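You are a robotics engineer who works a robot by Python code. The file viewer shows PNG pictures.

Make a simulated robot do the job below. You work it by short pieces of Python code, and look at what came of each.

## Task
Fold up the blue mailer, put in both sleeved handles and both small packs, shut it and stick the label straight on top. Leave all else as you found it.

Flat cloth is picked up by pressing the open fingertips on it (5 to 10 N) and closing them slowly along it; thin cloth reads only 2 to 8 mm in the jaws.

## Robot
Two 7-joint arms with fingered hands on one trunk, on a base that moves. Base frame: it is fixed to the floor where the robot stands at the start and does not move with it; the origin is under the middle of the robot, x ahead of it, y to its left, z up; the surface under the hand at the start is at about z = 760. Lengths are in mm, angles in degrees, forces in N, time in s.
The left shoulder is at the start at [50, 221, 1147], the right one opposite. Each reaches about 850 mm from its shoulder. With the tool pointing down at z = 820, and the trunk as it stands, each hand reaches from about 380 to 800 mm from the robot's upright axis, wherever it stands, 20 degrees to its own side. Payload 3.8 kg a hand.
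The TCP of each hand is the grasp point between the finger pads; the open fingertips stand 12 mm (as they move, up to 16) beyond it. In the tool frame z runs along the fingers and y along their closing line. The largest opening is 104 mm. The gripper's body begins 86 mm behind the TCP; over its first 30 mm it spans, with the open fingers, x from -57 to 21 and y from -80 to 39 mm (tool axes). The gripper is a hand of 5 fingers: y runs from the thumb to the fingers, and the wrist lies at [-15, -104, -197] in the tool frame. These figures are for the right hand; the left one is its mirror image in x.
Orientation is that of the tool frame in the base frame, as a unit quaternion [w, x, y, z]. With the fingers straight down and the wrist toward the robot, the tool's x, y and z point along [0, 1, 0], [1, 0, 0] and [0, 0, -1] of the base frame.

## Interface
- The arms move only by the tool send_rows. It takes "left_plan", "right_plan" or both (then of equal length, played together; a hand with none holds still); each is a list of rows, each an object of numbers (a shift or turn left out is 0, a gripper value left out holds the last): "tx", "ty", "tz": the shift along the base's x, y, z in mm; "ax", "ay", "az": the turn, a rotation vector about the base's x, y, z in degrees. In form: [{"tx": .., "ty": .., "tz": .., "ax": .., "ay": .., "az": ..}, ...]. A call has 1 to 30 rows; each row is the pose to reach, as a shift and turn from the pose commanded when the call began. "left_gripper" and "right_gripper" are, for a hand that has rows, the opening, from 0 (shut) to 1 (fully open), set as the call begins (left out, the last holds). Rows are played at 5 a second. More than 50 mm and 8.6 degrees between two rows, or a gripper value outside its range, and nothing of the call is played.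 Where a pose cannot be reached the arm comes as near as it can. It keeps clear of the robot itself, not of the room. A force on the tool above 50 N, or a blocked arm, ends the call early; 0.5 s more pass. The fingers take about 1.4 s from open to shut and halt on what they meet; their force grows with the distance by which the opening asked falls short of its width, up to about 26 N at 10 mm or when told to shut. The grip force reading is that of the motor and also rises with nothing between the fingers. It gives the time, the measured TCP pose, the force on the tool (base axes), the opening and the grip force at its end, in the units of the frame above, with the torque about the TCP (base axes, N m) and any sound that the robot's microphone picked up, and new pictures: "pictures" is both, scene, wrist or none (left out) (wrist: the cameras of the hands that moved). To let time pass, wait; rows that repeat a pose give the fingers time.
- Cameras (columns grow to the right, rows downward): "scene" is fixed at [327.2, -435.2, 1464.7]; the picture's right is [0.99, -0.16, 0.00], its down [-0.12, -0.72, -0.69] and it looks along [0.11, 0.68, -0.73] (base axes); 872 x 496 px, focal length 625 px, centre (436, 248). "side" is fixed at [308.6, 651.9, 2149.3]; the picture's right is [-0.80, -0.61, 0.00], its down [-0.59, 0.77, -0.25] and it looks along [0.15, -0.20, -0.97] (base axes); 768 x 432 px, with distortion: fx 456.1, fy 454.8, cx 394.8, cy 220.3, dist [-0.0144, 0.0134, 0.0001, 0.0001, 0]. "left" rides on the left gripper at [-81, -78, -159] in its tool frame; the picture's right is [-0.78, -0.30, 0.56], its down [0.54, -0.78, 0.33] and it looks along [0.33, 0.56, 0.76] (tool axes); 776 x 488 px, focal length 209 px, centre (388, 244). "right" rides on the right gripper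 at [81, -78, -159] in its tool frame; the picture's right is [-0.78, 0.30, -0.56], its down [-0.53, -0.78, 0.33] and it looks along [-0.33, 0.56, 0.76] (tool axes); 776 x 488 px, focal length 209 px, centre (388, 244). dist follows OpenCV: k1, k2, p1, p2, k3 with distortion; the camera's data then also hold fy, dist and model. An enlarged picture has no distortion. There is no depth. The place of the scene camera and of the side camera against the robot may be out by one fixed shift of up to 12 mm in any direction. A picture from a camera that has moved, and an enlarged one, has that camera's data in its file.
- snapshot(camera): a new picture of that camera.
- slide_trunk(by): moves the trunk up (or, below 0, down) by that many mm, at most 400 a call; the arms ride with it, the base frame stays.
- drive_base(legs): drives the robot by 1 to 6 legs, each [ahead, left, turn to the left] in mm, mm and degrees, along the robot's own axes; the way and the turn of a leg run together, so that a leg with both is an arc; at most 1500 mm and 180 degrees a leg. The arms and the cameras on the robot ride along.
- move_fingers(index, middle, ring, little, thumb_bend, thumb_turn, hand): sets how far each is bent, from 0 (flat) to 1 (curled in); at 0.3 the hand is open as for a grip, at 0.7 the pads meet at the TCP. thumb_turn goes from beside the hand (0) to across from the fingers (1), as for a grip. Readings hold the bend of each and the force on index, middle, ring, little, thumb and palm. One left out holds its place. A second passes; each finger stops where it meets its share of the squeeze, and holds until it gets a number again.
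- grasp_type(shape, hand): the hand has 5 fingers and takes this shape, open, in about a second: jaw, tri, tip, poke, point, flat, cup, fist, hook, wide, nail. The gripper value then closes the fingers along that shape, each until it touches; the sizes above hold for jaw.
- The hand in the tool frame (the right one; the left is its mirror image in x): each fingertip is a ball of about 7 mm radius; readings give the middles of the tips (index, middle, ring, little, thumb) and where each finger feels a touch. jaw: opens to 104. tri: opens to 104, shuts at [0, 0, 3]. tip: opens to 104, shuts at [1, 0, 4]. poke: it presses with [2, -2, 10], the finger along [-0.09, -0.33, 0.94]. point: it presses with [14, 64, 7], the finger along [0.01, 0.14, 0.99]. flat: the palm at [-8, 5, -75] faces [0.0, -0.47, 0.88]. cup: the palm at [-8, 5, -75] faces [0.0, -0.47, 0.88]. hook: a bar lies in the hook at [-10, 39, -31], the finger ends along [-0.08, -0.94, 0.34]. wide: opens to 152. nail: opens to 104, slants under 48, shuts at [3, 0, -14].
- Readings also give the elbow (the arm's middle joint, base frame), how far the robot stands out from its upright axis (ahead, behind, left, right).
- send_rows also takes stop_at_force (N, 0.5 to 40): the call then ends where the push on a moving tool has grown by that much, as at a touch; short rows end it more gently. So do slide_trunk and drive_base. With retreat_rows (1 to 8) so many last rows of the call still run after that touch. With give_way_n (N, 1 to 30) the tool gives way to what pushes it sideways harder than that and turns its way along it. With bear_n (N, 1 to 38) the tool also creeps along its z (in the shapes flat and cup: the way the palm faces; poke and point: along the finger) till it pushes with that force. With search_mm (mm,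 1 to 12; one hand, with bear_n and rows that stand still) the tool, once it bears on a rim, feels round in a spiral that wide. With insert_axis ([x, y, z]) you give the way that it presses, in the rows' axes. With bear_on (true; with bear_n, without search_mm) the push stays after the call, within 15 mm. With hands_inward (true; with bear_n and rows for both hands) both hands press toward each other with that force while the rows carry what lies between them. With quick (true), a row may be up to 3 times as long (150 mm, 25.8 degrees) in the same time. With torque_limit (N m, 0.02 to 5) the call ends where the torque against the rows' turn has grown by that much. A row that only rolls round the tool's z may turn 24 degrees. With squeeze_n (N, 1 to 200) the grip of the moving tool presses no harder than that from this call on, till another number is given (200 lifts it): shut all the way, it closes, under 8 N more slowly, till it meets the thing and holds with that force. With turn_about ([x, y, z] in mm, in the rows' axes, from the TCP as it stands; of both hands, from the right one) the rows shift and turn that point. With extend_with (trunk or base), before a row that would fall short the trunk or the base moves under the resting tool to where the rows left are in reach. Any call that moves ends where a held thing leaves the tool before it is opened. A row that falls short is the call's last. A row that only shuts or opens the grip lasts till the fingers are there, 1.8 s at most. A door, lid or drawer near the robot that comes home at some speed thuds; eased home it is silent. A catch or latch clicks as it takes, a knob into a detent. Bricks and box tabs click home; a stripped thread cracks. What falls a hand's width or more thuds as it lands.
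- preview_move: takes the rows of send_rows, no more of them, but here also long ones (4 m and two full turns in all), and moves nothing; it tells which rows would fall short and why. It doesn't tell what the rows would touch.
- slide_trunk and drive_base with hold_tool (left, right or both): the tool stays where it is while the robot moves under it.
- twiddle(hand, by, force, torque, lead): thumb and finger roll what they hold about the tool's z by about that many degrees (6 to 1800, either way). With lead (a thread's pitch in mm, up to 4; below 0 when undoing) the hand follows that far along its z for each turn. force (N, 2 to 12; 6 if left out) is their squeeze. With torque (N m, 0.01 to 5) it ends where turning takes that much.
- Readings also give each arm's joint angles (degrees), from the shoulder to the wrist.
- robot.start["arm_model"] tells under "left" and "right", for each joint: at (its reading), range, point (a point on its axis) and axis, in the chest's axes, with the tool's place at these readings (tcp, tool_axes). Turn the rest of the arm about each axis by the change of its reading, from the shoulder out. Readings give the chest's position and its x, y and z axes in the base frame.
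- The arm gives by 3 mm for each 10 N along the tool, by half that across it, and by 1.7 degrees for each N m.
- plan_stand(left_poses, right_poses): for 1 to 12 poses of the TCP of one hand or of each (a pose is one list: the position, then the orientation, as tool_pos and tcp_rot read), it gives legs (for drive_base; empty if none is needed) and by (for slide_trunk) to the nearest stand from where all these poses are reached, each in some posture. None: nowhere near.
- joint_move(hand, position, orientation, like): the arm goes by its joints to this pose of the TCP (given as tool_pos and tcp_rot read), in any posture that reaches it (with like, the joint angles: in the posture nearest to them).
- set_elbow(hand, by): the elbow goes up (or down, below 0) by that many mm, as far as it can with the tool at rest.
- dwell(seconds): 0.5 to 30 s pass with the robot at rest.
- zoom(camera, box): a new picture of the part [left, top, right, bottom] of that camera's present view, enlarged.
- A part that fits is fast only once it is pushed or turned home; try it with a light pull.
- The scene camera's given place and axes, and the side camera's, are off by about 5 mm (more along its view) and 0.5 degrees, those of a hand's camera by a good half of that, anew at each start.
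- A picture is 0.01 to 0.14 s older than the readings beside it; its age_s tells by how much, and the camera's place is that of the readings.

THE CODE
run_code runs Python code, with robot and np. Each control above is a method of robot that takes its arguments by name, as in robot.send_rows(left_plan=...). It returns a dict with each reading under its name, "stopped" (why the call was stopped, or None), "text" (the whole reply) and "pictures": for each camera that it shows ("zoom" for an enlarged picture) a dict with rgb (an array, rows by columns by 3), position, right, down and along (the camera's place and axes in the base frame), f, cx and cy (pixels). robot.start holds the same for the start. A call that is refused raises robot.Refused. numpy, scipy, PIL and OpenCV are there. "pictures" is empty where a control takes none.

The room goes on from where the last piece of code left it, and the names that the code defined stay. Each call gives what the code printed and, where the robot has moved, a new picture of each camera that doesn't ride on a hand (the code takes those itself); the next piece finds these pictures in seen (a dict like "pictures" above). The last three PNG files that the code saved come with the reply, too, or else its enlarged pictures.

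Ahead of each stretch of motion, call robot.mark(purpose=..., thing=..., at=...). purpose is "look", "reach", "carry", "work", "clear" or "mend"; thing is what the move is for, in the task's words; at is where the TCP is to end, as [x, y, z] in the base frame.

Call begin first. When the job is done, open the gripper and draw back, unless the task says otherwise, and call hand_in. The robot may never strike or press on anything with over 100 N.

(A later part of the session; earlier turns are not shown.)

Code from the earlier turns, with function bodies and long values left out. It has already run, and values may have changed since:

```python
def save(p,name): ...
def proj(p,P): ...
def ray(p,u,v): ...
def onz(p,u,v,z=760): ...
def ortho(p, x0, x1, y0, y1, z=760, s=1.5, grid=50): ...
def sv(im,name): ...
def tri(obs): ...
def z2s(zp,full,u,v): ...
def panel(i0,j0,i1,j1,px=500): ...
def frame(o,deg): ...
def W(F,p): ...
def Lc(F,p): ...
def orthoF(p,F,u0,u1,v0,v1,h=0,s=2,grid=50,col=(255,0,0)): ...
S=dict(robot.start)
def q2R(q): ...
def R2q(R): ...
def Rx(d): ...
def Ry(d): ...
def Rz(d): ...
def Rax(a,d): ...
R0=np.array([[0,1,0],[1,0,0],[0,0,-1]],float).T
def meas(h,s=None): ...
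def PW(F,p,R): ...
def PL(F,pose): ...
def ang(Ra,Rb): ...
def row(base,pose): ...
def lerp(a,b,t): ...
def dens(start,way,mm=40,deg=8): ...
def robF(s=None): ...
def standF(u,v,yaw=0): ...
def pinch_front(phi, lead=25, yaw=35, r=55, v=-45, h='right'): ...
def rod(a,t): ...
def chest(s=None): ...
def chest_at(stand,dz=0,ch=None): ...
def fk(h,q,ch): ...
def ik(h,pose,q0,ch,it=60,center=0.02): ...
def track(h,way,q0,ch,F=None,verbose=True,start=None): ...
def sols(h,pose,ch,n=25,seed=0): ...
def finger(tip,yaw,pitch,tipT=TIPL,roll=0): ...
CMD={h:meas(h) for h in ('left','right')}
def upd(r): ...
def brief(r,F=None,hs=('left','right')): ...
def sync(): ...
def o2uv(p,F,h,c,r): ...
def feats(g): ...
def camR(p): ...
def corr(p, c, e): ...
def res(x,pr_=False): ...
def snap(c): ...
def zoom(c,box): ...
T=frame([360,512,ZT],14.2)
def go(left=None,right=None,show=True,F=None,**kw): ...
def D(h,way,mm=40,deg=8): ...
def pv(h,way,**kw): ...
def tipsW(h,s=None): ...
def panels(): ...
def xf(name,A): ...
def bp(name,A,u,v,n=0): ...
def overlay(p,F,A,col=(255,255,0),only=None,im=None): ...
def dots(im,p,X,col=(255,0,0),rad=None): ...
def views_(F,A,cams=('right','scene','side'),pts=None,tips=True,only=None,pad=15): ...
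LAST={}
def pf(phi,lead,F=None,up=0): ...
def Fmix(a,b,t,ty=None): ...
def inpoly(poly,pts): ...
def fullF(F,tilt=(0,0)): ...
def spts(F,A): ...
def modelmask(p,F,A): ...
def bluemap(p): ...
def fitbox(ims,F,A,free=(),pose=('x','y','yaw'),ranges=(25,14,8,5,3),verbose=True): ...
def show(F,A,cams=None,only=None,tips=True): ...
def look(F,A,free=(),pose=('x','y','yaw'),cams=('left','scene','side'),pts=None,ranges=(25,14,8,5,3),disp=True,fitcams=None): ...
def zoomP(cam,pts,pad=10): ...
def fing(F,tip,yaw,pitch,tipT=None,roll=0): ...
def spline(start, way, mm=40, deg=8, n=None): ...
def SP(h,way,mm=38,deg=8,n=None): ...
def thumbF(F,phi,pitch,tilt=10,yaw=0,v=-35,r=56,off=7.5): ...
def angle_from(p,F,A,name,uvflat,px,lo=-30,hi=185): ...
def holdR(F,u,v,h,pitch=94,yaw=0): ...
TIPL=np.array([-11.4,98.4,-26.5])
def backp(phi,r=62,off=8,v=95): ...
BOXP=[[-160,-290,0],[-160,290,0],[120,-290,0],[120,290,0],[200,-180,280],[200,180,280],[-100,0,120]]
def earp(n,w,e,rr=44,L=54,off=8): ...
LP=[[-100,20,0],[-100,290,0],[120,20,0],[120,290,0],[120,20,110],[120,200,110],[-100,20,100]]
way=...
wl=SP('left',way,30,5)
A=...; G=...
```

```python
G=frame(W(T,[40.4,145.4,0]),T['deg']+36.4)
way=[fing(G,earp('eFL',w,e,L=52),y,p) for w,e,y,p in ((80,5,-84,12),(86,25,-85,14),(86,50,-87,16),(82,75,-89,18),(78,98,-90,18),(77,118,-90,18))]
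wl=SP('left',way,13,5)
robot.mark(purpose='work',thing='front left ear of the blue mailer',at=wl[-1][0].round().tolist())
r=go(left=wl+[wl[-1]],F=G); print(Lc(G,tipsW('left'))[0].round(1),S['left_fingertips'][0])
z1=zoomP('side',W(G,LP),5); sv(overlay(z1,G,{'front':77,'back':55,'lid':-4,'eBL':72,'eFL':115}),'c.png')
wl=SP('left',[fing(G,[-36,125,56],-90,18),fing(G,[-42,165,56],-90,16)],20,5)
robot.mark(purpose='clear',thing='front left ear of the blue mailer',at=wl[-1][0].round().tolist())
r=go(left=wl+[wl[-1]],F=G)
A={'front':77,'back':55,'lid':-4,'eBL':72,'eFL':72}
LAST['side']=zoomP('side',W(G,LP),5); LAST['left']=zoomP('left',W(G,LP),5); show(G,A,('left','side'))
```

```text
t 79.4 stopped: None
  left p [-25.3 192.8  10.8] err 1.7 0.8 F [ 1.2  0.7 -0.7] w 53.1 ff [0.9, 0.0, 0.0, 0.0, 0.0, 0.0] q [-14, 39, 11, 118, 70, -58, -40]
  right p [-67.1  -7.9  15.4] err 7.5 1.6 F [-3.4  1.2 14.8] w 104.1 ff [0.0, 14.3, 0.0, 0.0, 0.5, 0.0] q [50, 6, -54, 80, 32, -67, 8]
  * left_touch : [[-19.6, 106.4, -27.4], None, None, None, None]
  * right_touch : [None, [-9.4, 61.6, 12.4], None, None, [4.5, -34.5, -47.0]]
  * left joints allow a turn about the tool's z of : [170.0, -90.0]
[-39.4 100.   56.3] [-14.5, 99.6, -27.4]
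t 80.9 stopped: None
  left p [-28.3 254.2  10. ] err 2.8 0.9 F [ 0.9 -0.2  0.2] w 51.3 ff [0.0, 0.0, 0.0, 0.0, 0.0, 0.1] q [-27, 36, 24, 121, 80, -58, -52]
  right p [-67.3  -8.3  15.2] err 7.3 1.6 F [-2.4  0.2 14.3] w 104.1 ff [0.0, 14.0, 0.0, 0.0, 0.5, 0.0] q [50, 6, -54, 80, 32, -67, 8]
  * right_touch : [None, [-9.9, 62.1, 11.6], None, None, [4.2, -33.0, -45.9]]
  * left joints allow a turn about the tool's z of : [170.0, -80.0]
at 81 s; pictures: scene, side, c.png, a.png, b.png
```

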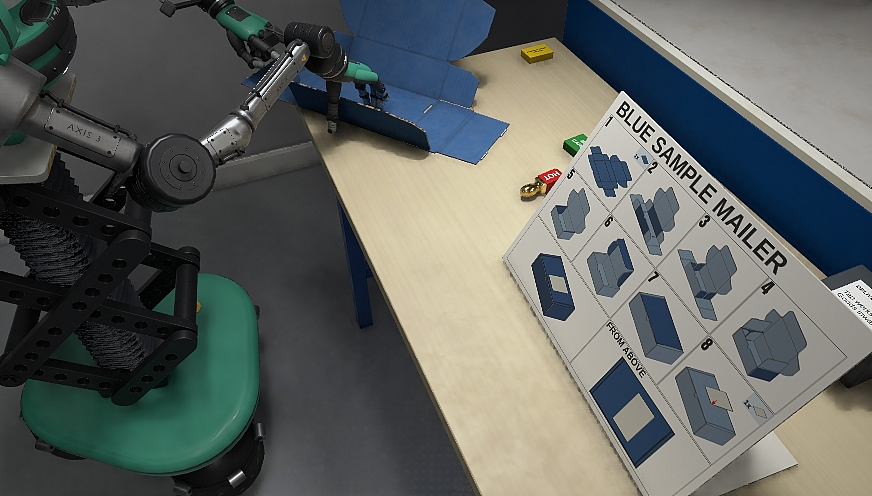

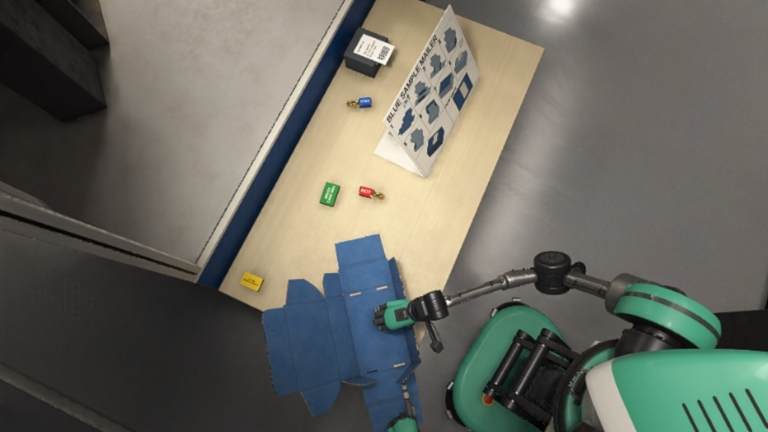

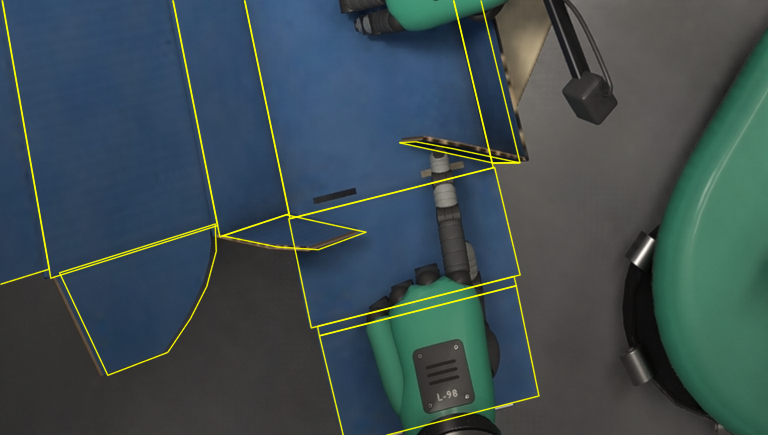

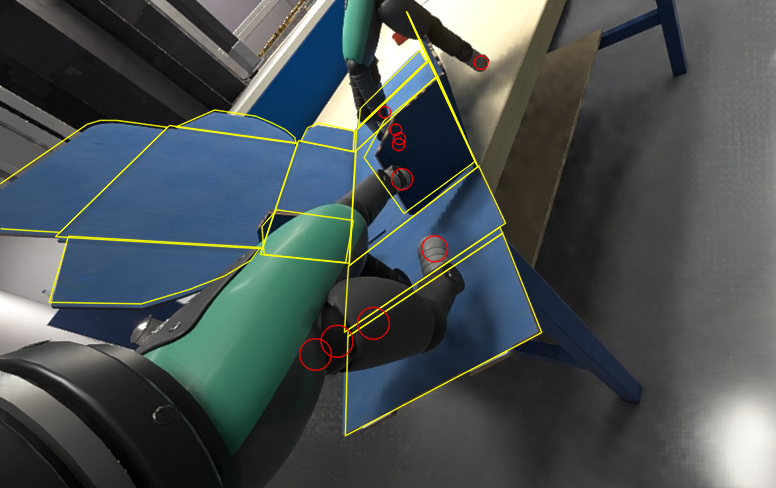

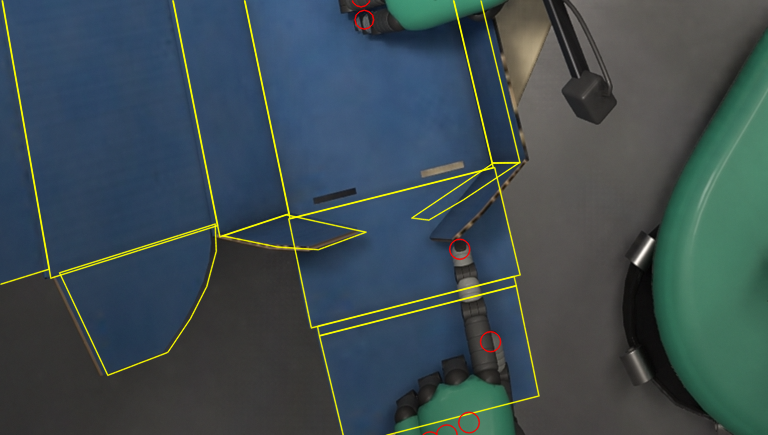

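```python
way=[fing(G,earp('eFL',w,e,L=50),y,p) for w,e,y,p in ((77,70,-90,17),(76,100,-91,18),(75,125,-93,18),(75,145,-95,18),(75,166,-97,18))]
wl=SP('left',way,14,5)
robot.mark(purpose='work',thing='front left ear of the blue mailer',at=wl[-1][0].round().tolist())
r=go(left=wl+[wl[-1]]*2,F=G); print(Lc(G,tipsW('left'))[0].round(1),S['left_fingertips'][0])
A={'front':76,'back':55,'lid':-4,'eBL':72,'eFL':160}
LAST['side']=zoomP('side',W(G,LP),5); LAST['left']=zoomP('left',W(G,LP),5); show(G,A,('left','side'))
```

```text
t 83.4 stopped: None
  left p [-44.8 158.5   8.6] err 4.4 1.1 F [ 0.2  0.3 -0.2] w 52.9 ff [0.5, 0.0, 0.0, 0.0, 0.0, 0.0] q [-7, 40, 3, 116, 70, -59, -42]
  right p [-67.4  -7.6  14.2] err 6.5 1.4 F [-1.8  1.5 13.2] w 96.7 ff [0.1, 12.4, 0.0, 0.0, 1.0, 0.0] q [50, 6, -54, 79, 32, -67, 8]
  * left_mean force : [-0.12, 0.44, -0.1]
  * left_touch : [[-15.4, 105.9, -26.1], None, None, None, None]
  * right_mean force : [-2.59, -1.01, 13.79]
  * right_touch : [None, [-9.2, 62.0, 10.0], None, None, [-0.7, -39.8, -48.7]]
  * left joints allow a turn about the tool's z of : [170.0, -90.0]
[-65.8  69.8  54.4] [-10.3, 97.7, -27.5]
at 83 s; pictures: scene, side, a.png, b.png
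```

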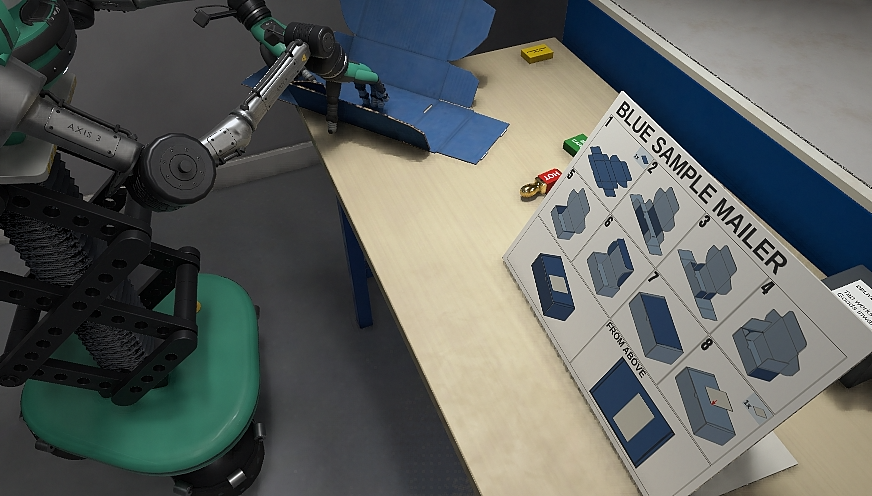

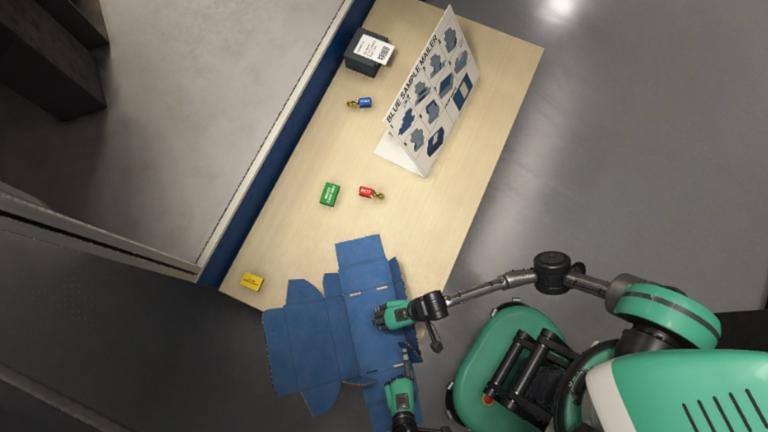

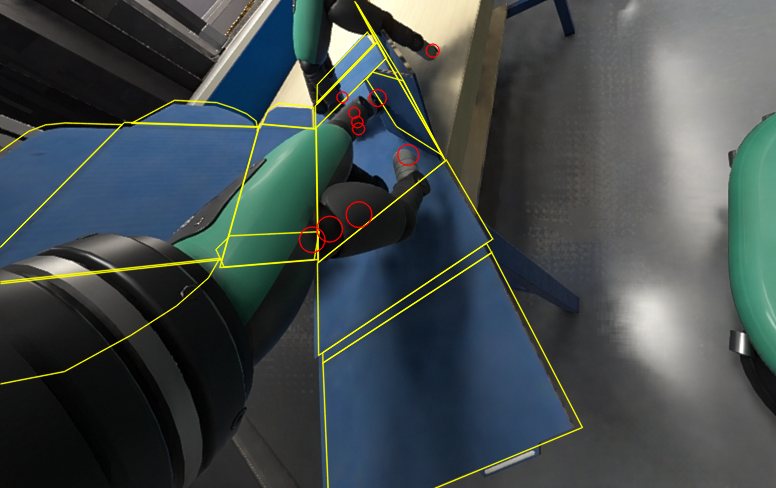

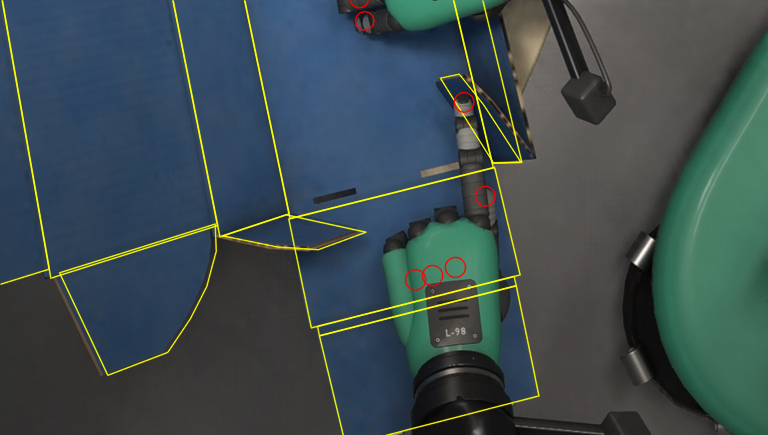

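```python
print(S['right_fingertips'])
way=[fing(G,[-73,68,54],-98,18),fing(G,[-74,68,54],-98,18)]+spline(fing(G,[-74,68,54],-98,18),[fing(G,[-42,92,56],-93,18),fing(G,[-22,135,58],-88,18),fing(G,[25,152,60],-84,18),fing(G,earp('eBL',55,72,L=50,off=13),-82,18)],20,5)
r=go(left=way,F=G); print(Lc(G,tipsW('left'))[0].round(1),S['left_fingertips'][0],S['right_fingertips'])
A={'front':72,'back':55,'lid':-4,'eBL':72,'eFL':88}
LAST['side']=zoomP('side',W(G,LP),5); LAST['left']=zoomP('left',W(G,LP),5); show(G,A,('left','side'))
```

```text
[[6.0, 59.1, 2.2], [-10.8, 59.9, 3.0], [-28.5, 59.2, -0.2], [-42.6, 57.2, -19.2], [-0.3, -59.4, 1.6]]
t 88.2 stopped: None
  left p [ 64.3 237.1  20. ] err 1.7 0.9 F [ 0.4 -0.   0. ] w 50.8 ff [0.0, 0.0, 0.1, 0.0, 0.0, 0.1] q [-11, 43, 19, 107, 78, -59, -44]
  right p [-66.3  -8.6  16.1] err 8.2 1.6 F [-1.7  0.8 13.7] w 93.8 ff [0.0, 14.1, 0.0, 0.1, 0.4, 0.0] q [50, 6, -54, 80, 32, -67, 8]
  * right_touch : [None, [-8.9, 62.4, 12.4], None, None, [-5.1, -42.2, -51.0]]
  * left joints allow a turn about the tool's z of : [160.0, -280.0]
[ 65.1 147.4  62.1] [-11.8, 95.3, -24.6] [[6.0, 59.1, 2.2], [-10.8, 58.9, 3.9], [-28.5, 59.2, -0.2], [-42.6, 57.2, -19.2], [-0.5, -54.8, 1.8]]
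at 88 s; pictures: scene, side, a.png, b.png
```

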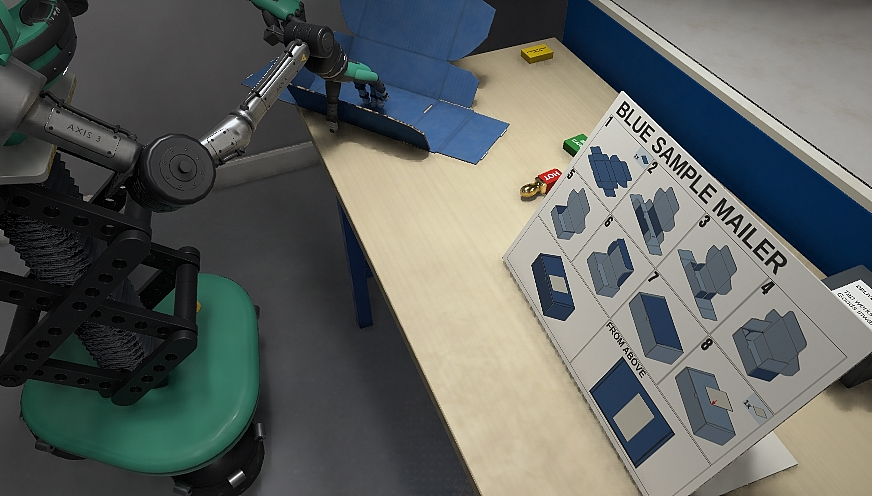

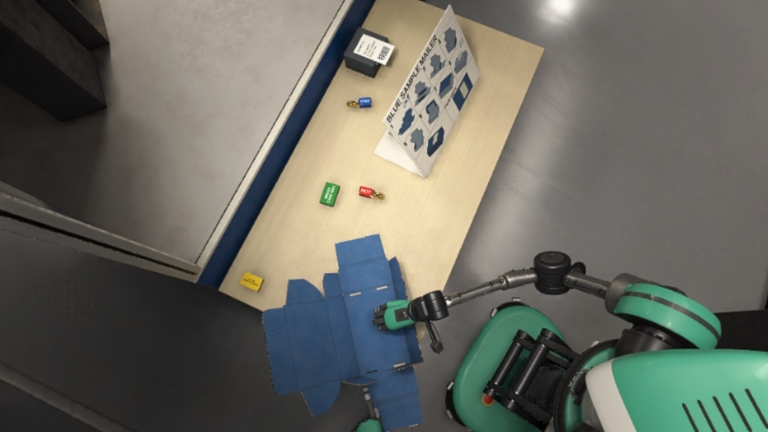

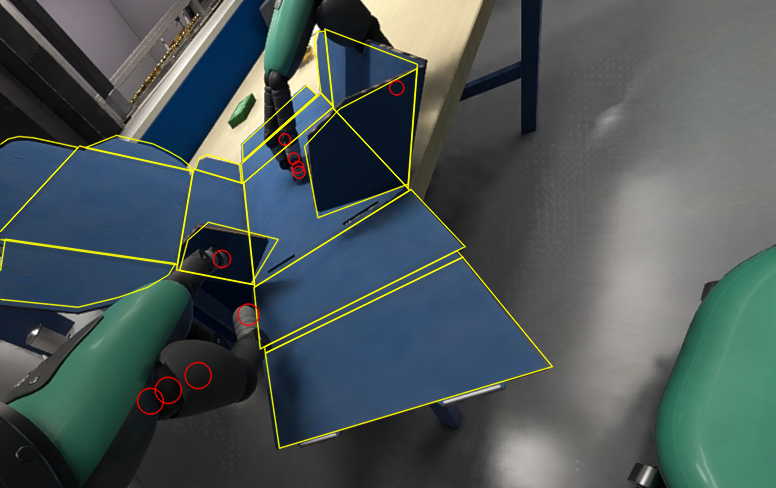

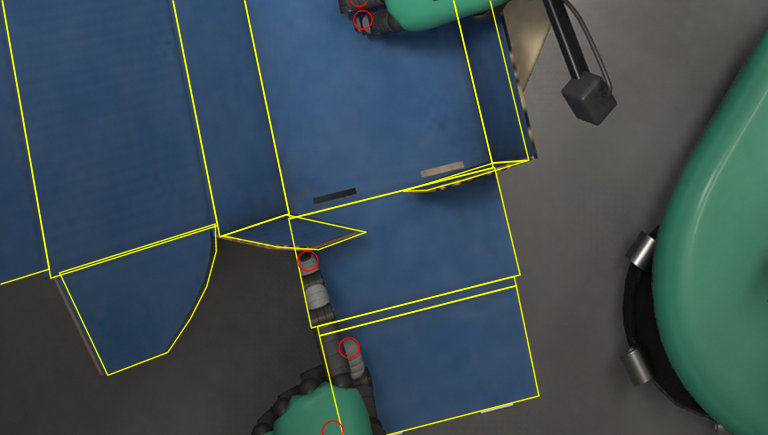

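```python
way=[fing(G,earp('eBL',w,e,L=48),y,p) for w,e,y,p in ((55,95,-82,18),(54,120,-81,18),(53,142,-79,18),(51,160,-77,18),(50,172,-76,18))]
for w_ in way: print(Lc(G,w_[0]+w_[1]@TIPL).round())
wl=SP('left',way,14,5)
robot.mark(purpose='work',thing='back left ear of the blue mailer',at=wl[-1][0].round().tolist())
r=go(left=wl+[wl[-1]]*2,F=G); print(Lc(G,tipsW('left'))[0].round(1),S['left_fingertips'][0])
A={'front':69,'back':50,'lid':-5,'eBL':160,'eFL':86}
LAST['side']=zoomP('side',W(G,LP+[[200,200,100]]),5); LAST['right']=zoomP('right',W(G,LP),5); show(G,A,('right','side'))
```

```text
[ 62. 121.  65.]
[ 65. 101.  63.]
[74. 85. 58.]
[86. 75. 50.]
[94. 71. 44.]
t 90.6 stopped: None
  left p [ 80.3 162.6   3. ] err 3.1 1.0 F [-0.8  0.8  0.4] w 57.2 ff [0.6, 0.0, 0.0, 0.0, 0.0, 0.0] q [4, 40, 4, 101, 64, -54, -32]
  right p [-66.5  -8.9  15.8] err 7.8 1.7 F [-1.5  1.1 13.7] w 93.8 ff [0.1, 13.6, 0.1, 0.1, 0.5, 0.0] q [50, 6, -54, 80, 32, -67, 8]
  * left_mean force : [-0.44, -0.32, 0.09]
  * left_touch : [[-5.8, 104.4, -27.7], None, None, None, None]
  * right_mean force : [-2.17, -0.89, 13.75]
  * right_touch : [None, [-9.0, 61.8, 10.9], None, None, [-7.5, -42.4, -50.9]]
  * left joints allow a turn about the tool's z of : [160.0, -250.0]
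[93.  69.2 54.4] [-10.3, 101.8, -32.6]
at 91 s; pictures: scene, side, a.png, b.png
```

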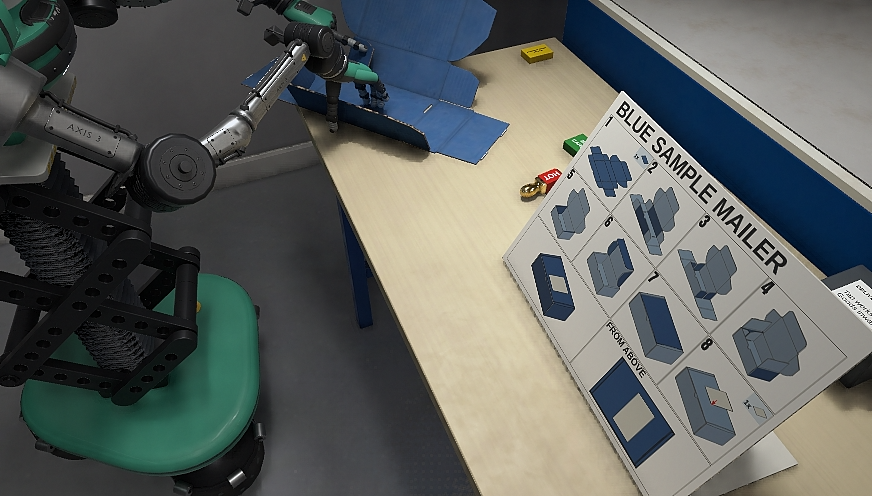

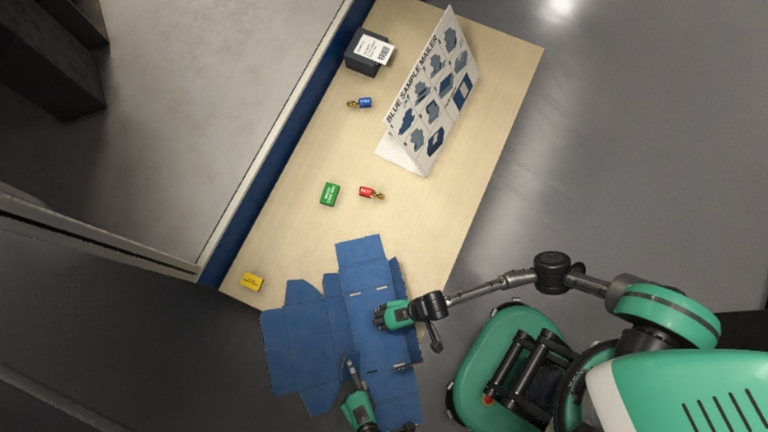

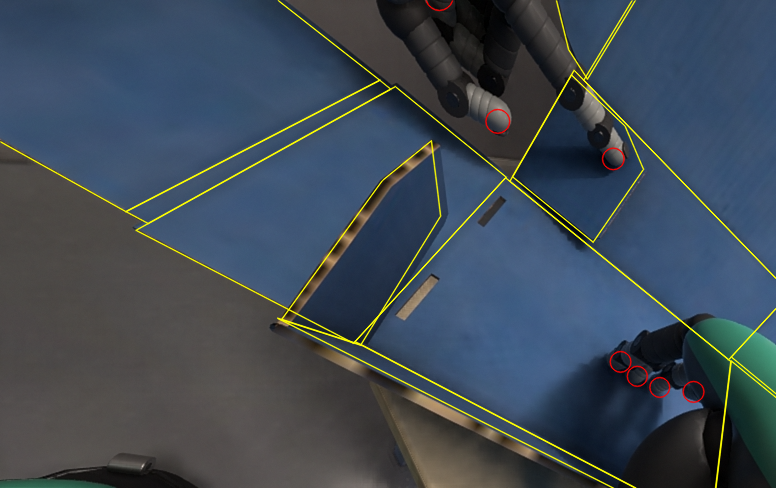

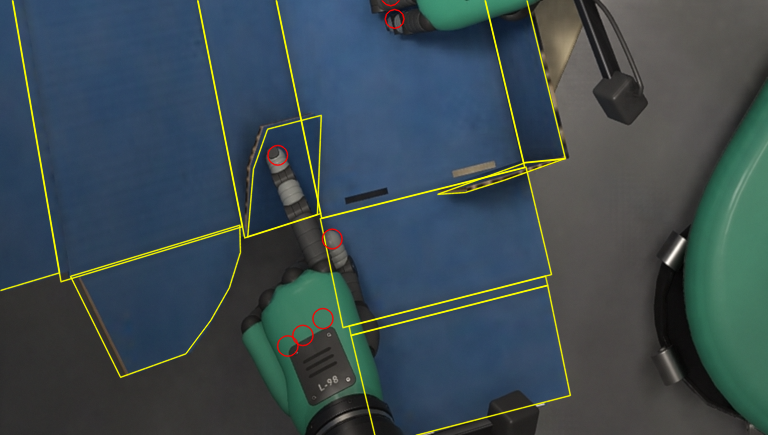

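```python
way=[fing(G,[70,98,60],-80,18),fing(G,[66,142,58],-84,16),fing(G,[115,148,42],-88,12),fing(G,[128,135,28],-90,8),fing(G,[122,102,30],-92,8)]
wl=SP('left',way,22,5)
p0,Rr=CMD['right']
wr=[(p0+G['R']@np.array([26*t,0,2.5*min(1,4*t,4*(1-t))]),Rr) for t in np.linspace(0,1,len(wl)+1)[1:]]
robot.mark(purpose='work',thing='back wall of the blue mailer',at=fing(G,backp(86,55,8,100),-95,10)[0].round().tolist())
r=go(left=wl,right=wr,F=G); print(Lc(G,tipsW('right')).round(1))
G,A=look(G,{'front':85,'back':55,'lid':-4,'eBL':86,'eFL':86},['back'],cams=('scene','right','side'),pts=BOXP,ranges=(14,8,5,3),fitcams=('scene','side'))
```

```text
t 93.4 stopped: None
  left p [133.9 180.1 -25.6] err 6.1 1.1 F [0.7 0.1 0.5] w 50.8 ff [0.0, 0.0, 0.1, 0.1, 0.0, 0.0] q [16, 37, 6, 72, 91, -64, -76]
  right p [-43.6  -8.1  17.4] err 9.6 0.3 F [-4.5  0.6 14.8] w 93.0 ff [0.0, 7.2, 0.0, 0.1, 6.5, 0.0] q [53, 1, -54, 71, 33, -66, 6]
  * right_touch : [None, [-9.6, 59.5, 10.9], None, None, [3.0, -38.5, -46.3]]
  * left joints allow a turn about the tool's z of : [100.0, -260.0]
  * right joints allow a turn about the tool's z of : [70.0, -50.0]
[[ 15.4  -3.9  11.4]
 [ 13.1 -20.4  10.2]
 [ 14.6 -38.4  13.6]
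 [ 13.4 -52.5  32.7]
 [-99.6  -6.5  20. ]]
fit T [ 44.6 147.    0. ] yaw 37.0 {'back': 56.7} n 432 med 0.71 inl 0.72
at 94 s; pictures: scene, side, a.png, b.png, c.png
```

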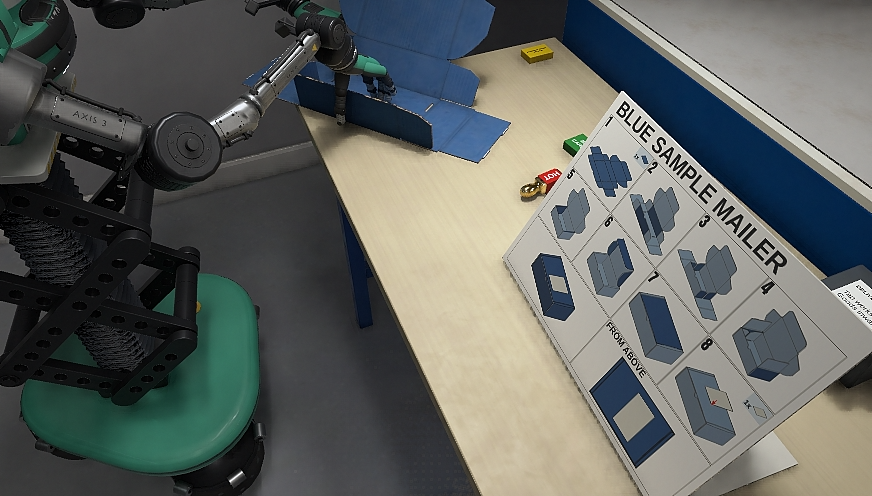

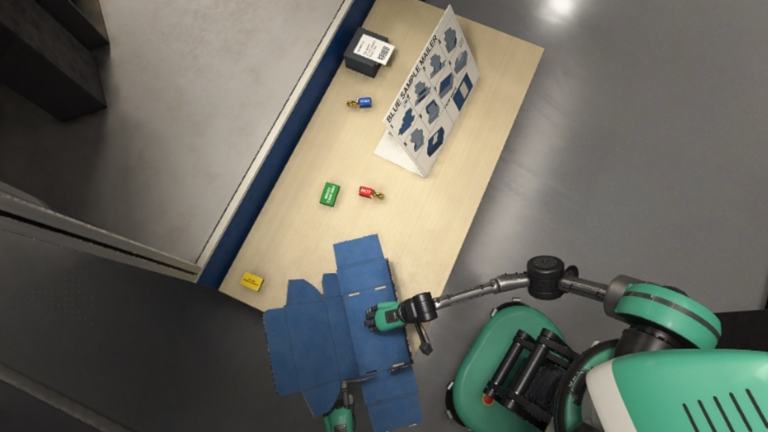

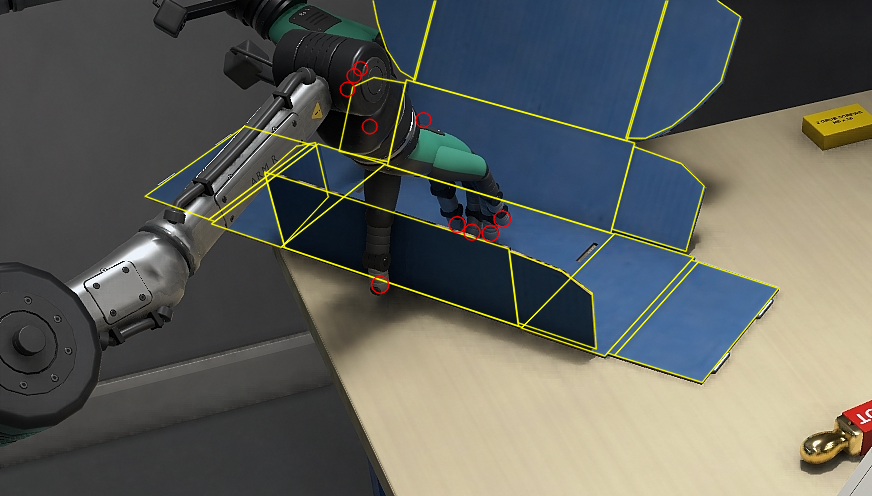

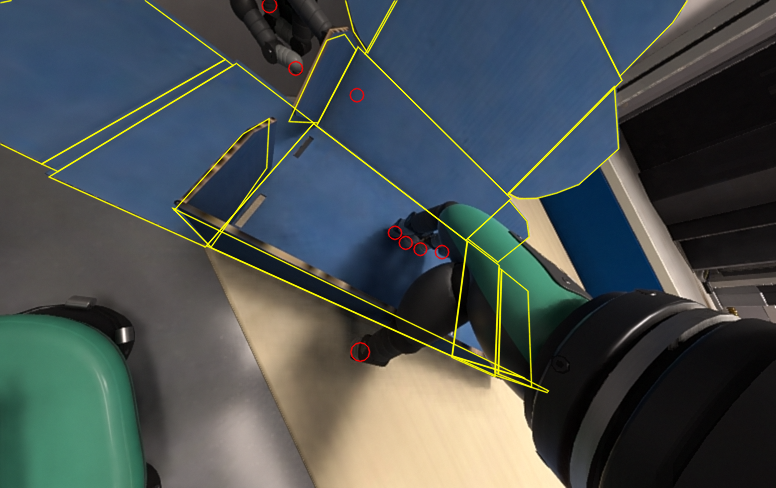

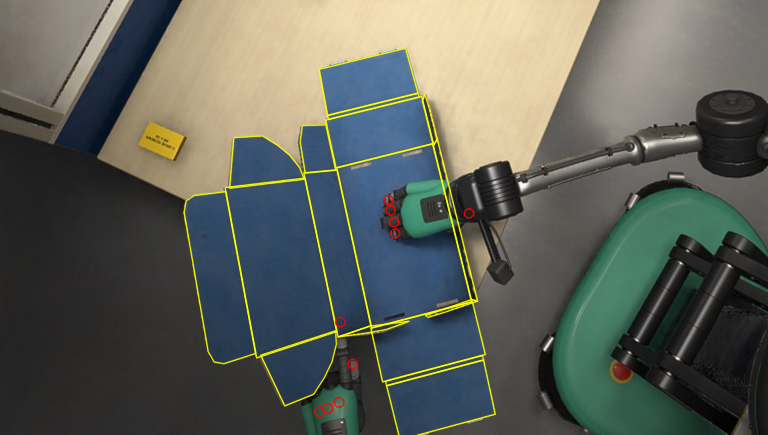

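```python
way=[fing(G,backp(f,55,8,100),y,p) for f,y,p in ((62,-93,8),(76,-95,10),(91,-96,12))]
wl=SP('left',way,12,5)
back=[fing(G,backp(78,55,9,106),-96,11),fing(G,backp(66,52,14,135),-94,10),fing(G,[105,200,50],-92,12)]
wl=wl+[wl[-1]]+spline(wl[-1],back,18,5)
r=go(left=wl,F=G)
G,A=look(G,{'front':86,'back':71,'lid':-4,'eBL':85,'eFL':86},['back'],cams=('left','scene','side'),pts=BOXP,ranges=(14,8,5,3),fitcams=('scene','side'))
def jawF(F,c,pitch,side=1,yaw=0):
    return PW(F,c,Rz(-90*side+yaw)@Ry(pitch-90)@R0)
st=[jawF(G,[-12,345,-30],20),jawF(G,[-12,258,-55],20)]
track('left',st,S['left_joint angles'],chest());
```

```text
t 98.4 stopped: None
  left p [ 1.203e+02  2.838e+02 -1.000e-01] err 4.0 0.8 F [-0.3  0.2  0.7] w 50.1 ff [0.1, 0.0, 0.1, 0.0, 0.0, 0.0] q [-2, 44, 21, 84, 95, -69, -74]
  right p [-46.7  -8.6  16.1] err 8.0 0.4 F [-1.8 -0.2 11.6] w 93.7 ff [0.0, 8.3, 0.0, 0.1, 3.6, 0.1] q [53, 1, -54, 71, 33, -66, 6]
  * right_touch : [None, [-9.6, 62.4, 10.6], None, None, [3.1, -38.0, -48.6]]
  * left joints allow a turn about the tool's z of : [120.0, -290.0]
fit T [ 44.8 146.8   0. ] yaw 36.9 {'back': 73.8} n 404 med 0.72 inl 0.71
[  -7   14   44   62  126 -102 -115] err 0 0 worst 0 elbow [-491.  404.  113.] wrist [-293.  601.  -61.]
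[   1   10   38   59  120  -96 -119] err 0 0 worst 0 elbow [-459.  372.  101.] wrist [-241.  532.  -86.]
at 99 s; pictures: scene, side, a.png, b.png, c.png
```

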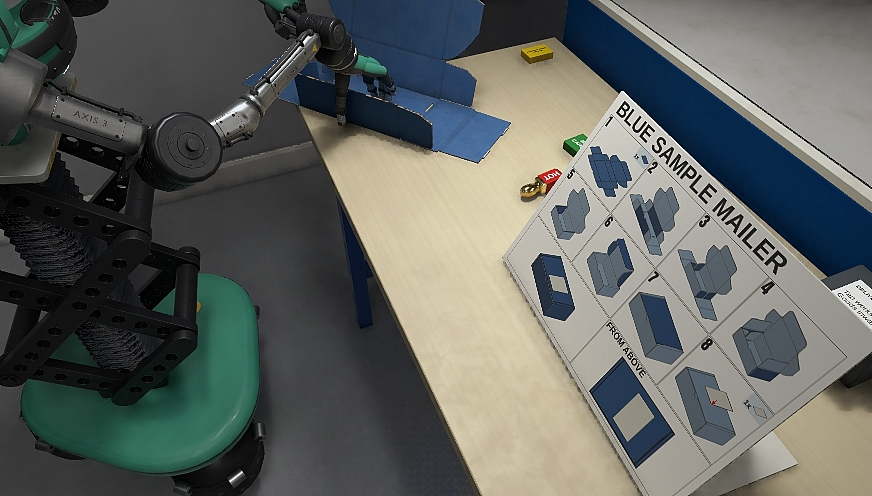

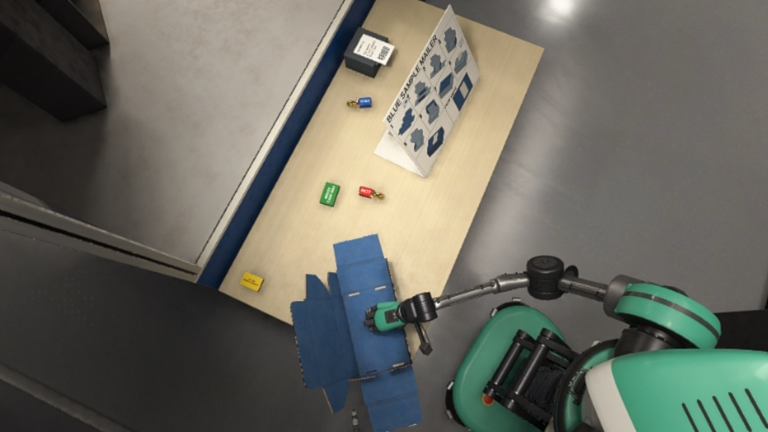

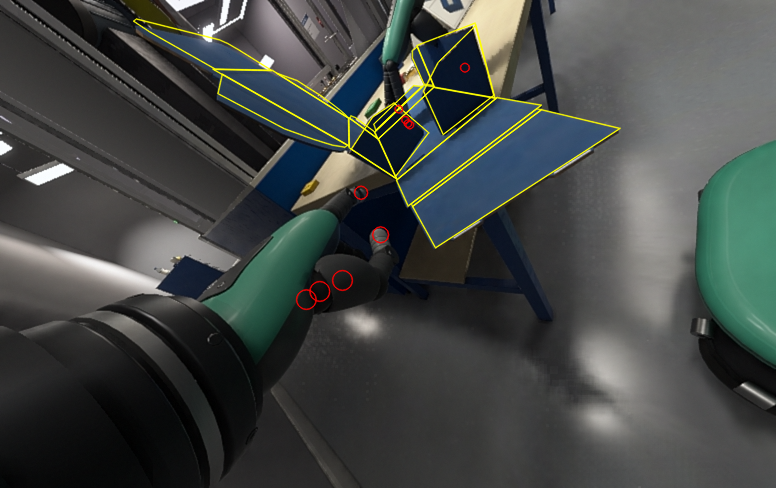

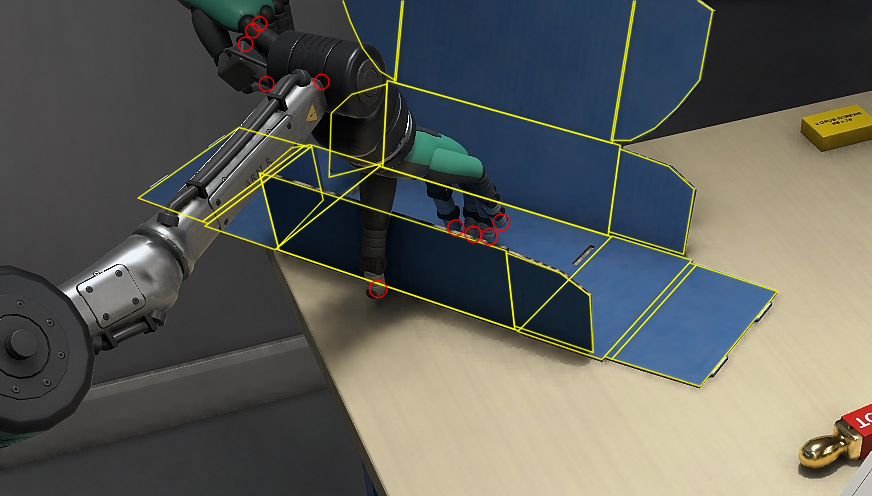

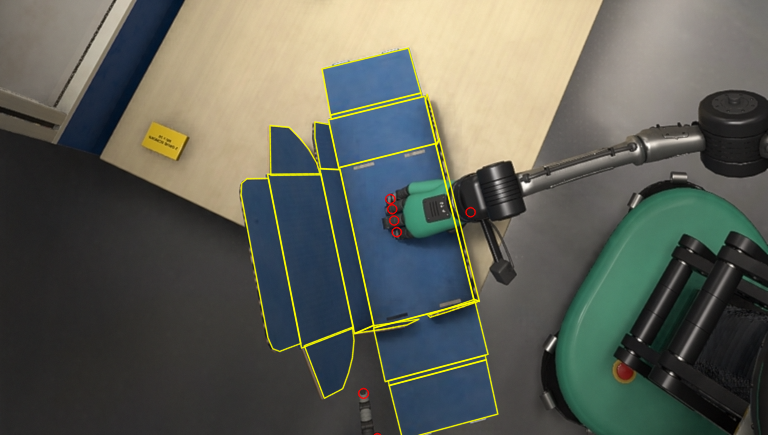

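```python
def rollp(F,f,th,Dh=41,u=-12,side=1):
    t=np.radians(th); y=np.array([-np.sin(t),np.cos(t)]); z=np.array([-np.cos(t),-np.sin(t)])
    c=np.array(f,float)-Dh*y-4*z
    return jawF(F,[u,side*c[0],c[1]],th,side)
way=[jawF(G,[70,355,0],55),rollp(G,(318,-30),24,u=0),rollp(G,(290,-46),20,u=-10),rollp(G,(238,-46),20)]
wl=SP('left',way,36,8); pv('left',wl)
robot.mark(purpose='reach',thing='left side flap of the blue mailer',at=wl[-1][0].round().tolist())
r=upd(robot.grasp_type(shape='jaw',hand='left'))
r=go(left=wl,left_gripper=0.66,F=G); print(Lc(G,tipsW('left')).round(1),S['left_fingertips'])
LAST['left']=snap('left'); LAST['right']=snap('right'); show(G,A,('left','right'))
```

```text
every row is in reach
t 103.8 stopped: None
  left p [-12.  250.2 -84.1] err 5.6 0.8 F [ 0.7 -0.2  0. ] w 67.8 ff [0.0, 0.1, 0.0, 0.0, 0.1, 0.0] q [5, 13, 33, 47, 122, -98, -126]
  right p [-46.2  -8.   16.9] err 8.8 1.1 F [-1.7  0.2 11.9] w 93.8 ff [0.1, 10.1, 0.0, 0.1, 1.1, 0.0] q [53, 1, -54, 71, 32, -65, 6]
  * right_touch : [None, [-9.7, 61.7, 12.0], None, None, [2.8, -36.8, -47.5]]
  * left joints allow a turn about the tool's z of : [50.0, -150.0]
[[ -18.5  232.5  -45.5]
 [  -1.   232.2  -45.7]
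 [  15.8  237.3  -44.7]
 [  31.8  247.2  -38. ]
 [ -12.6  263.3 -124.6]] [[-6.6, 42.3, 4.0], [11.0, 42.2, 4.3], [27.7, 41.5, -1.0], [43.7, 44.6, -12.6], [-0.5, -42.5, 1.1]]
at 104 s; pictures: scene, side, a.png, b.png
```

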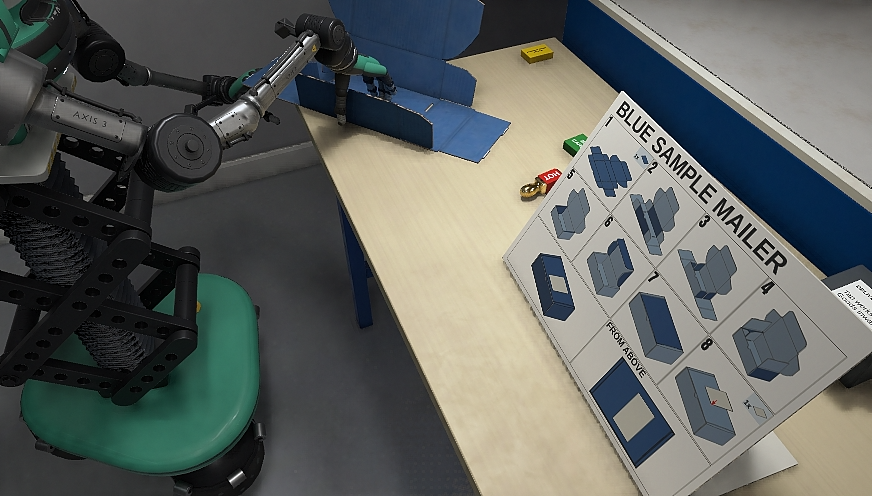

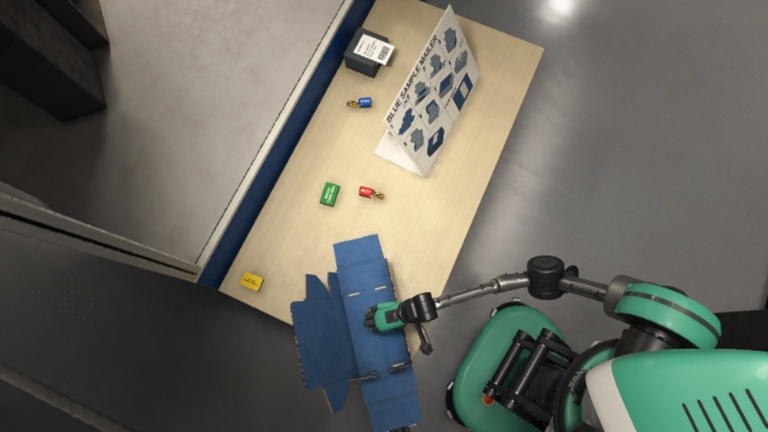

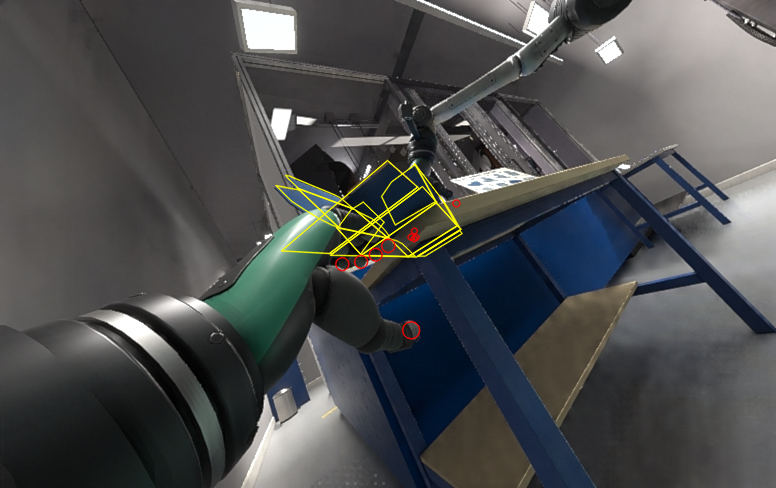

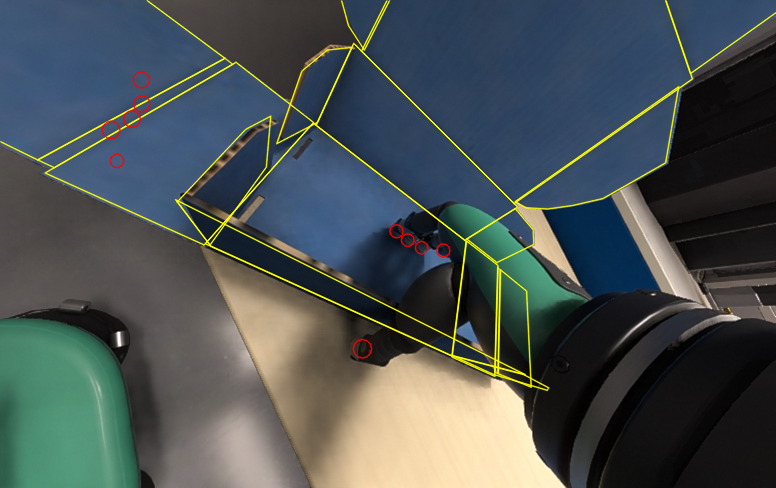

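```python
way=[rollp(G,f,t) for f,t in (((233,-5),20),((222,55),21),((196,98),23),((160,120),26),((135,125),28))]
wl=SP('left',way,18,5); pv('left',wl)
robot.mark(purpose='work',thing='left side flap of the blue mailer',at=W(G,[-12,118,36]).round().tolist())
r=go(left=wl+[wl[-1]],F=G); print(Lc(G,tipsW('left')).round(1))
A.update(outL=75,topL=18,inL=18)
LP=[[-100,20,0],[-100,220,0],[120,20,0],[120,220,0],[120,20,160],[120,200,160],[-100,20,160],[-100,200,160]]
for c in ('left','right','side'): LAST[c]=zoomP(c,W(G,LP),5)
show(G,A,('left','right','side'))
```

```text
every row is in reach
t 109.3 stopped: None
  left p [-10.3 157.3  90.5] err 1.8 1.0 F [0.  1.1 0.3] w 66.9 ff [0.8, 0.0, 0.1, 0.0, 0.0, 0.2] q [-10, 14, 23, 103, 120, -62, -94]
  right p [-46.3  -8.1  16.5] err 8.4 1.0 F [-1.5 -0.7 10.8] w 95.9 ff [0.1, 9.4, 0.0, 0.0, 1.9, 0.1] q [53, 1, -54, 71, 32, -65, 6]
  * left_touch : [[-8.8, 45.7, 10.9], None, None, None, None]
  * right_touch : [None, [-8.5, 62.0, 11.8], None, None, [5.2, -34.7, -49.6]]
  * left joints allow a turn about the tool's z of : [120.0, -50.0]
[[-15.1 134.7 126.6]
 [  0.7 134.3 126.1]
 [ 17.4 139.3 127.9]
 [ 33.4 148.1 135.9]
 [-10.8 175.7  52.1]]
at 109 s; pictures: scene, side, a.png, b.png, c.png
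```

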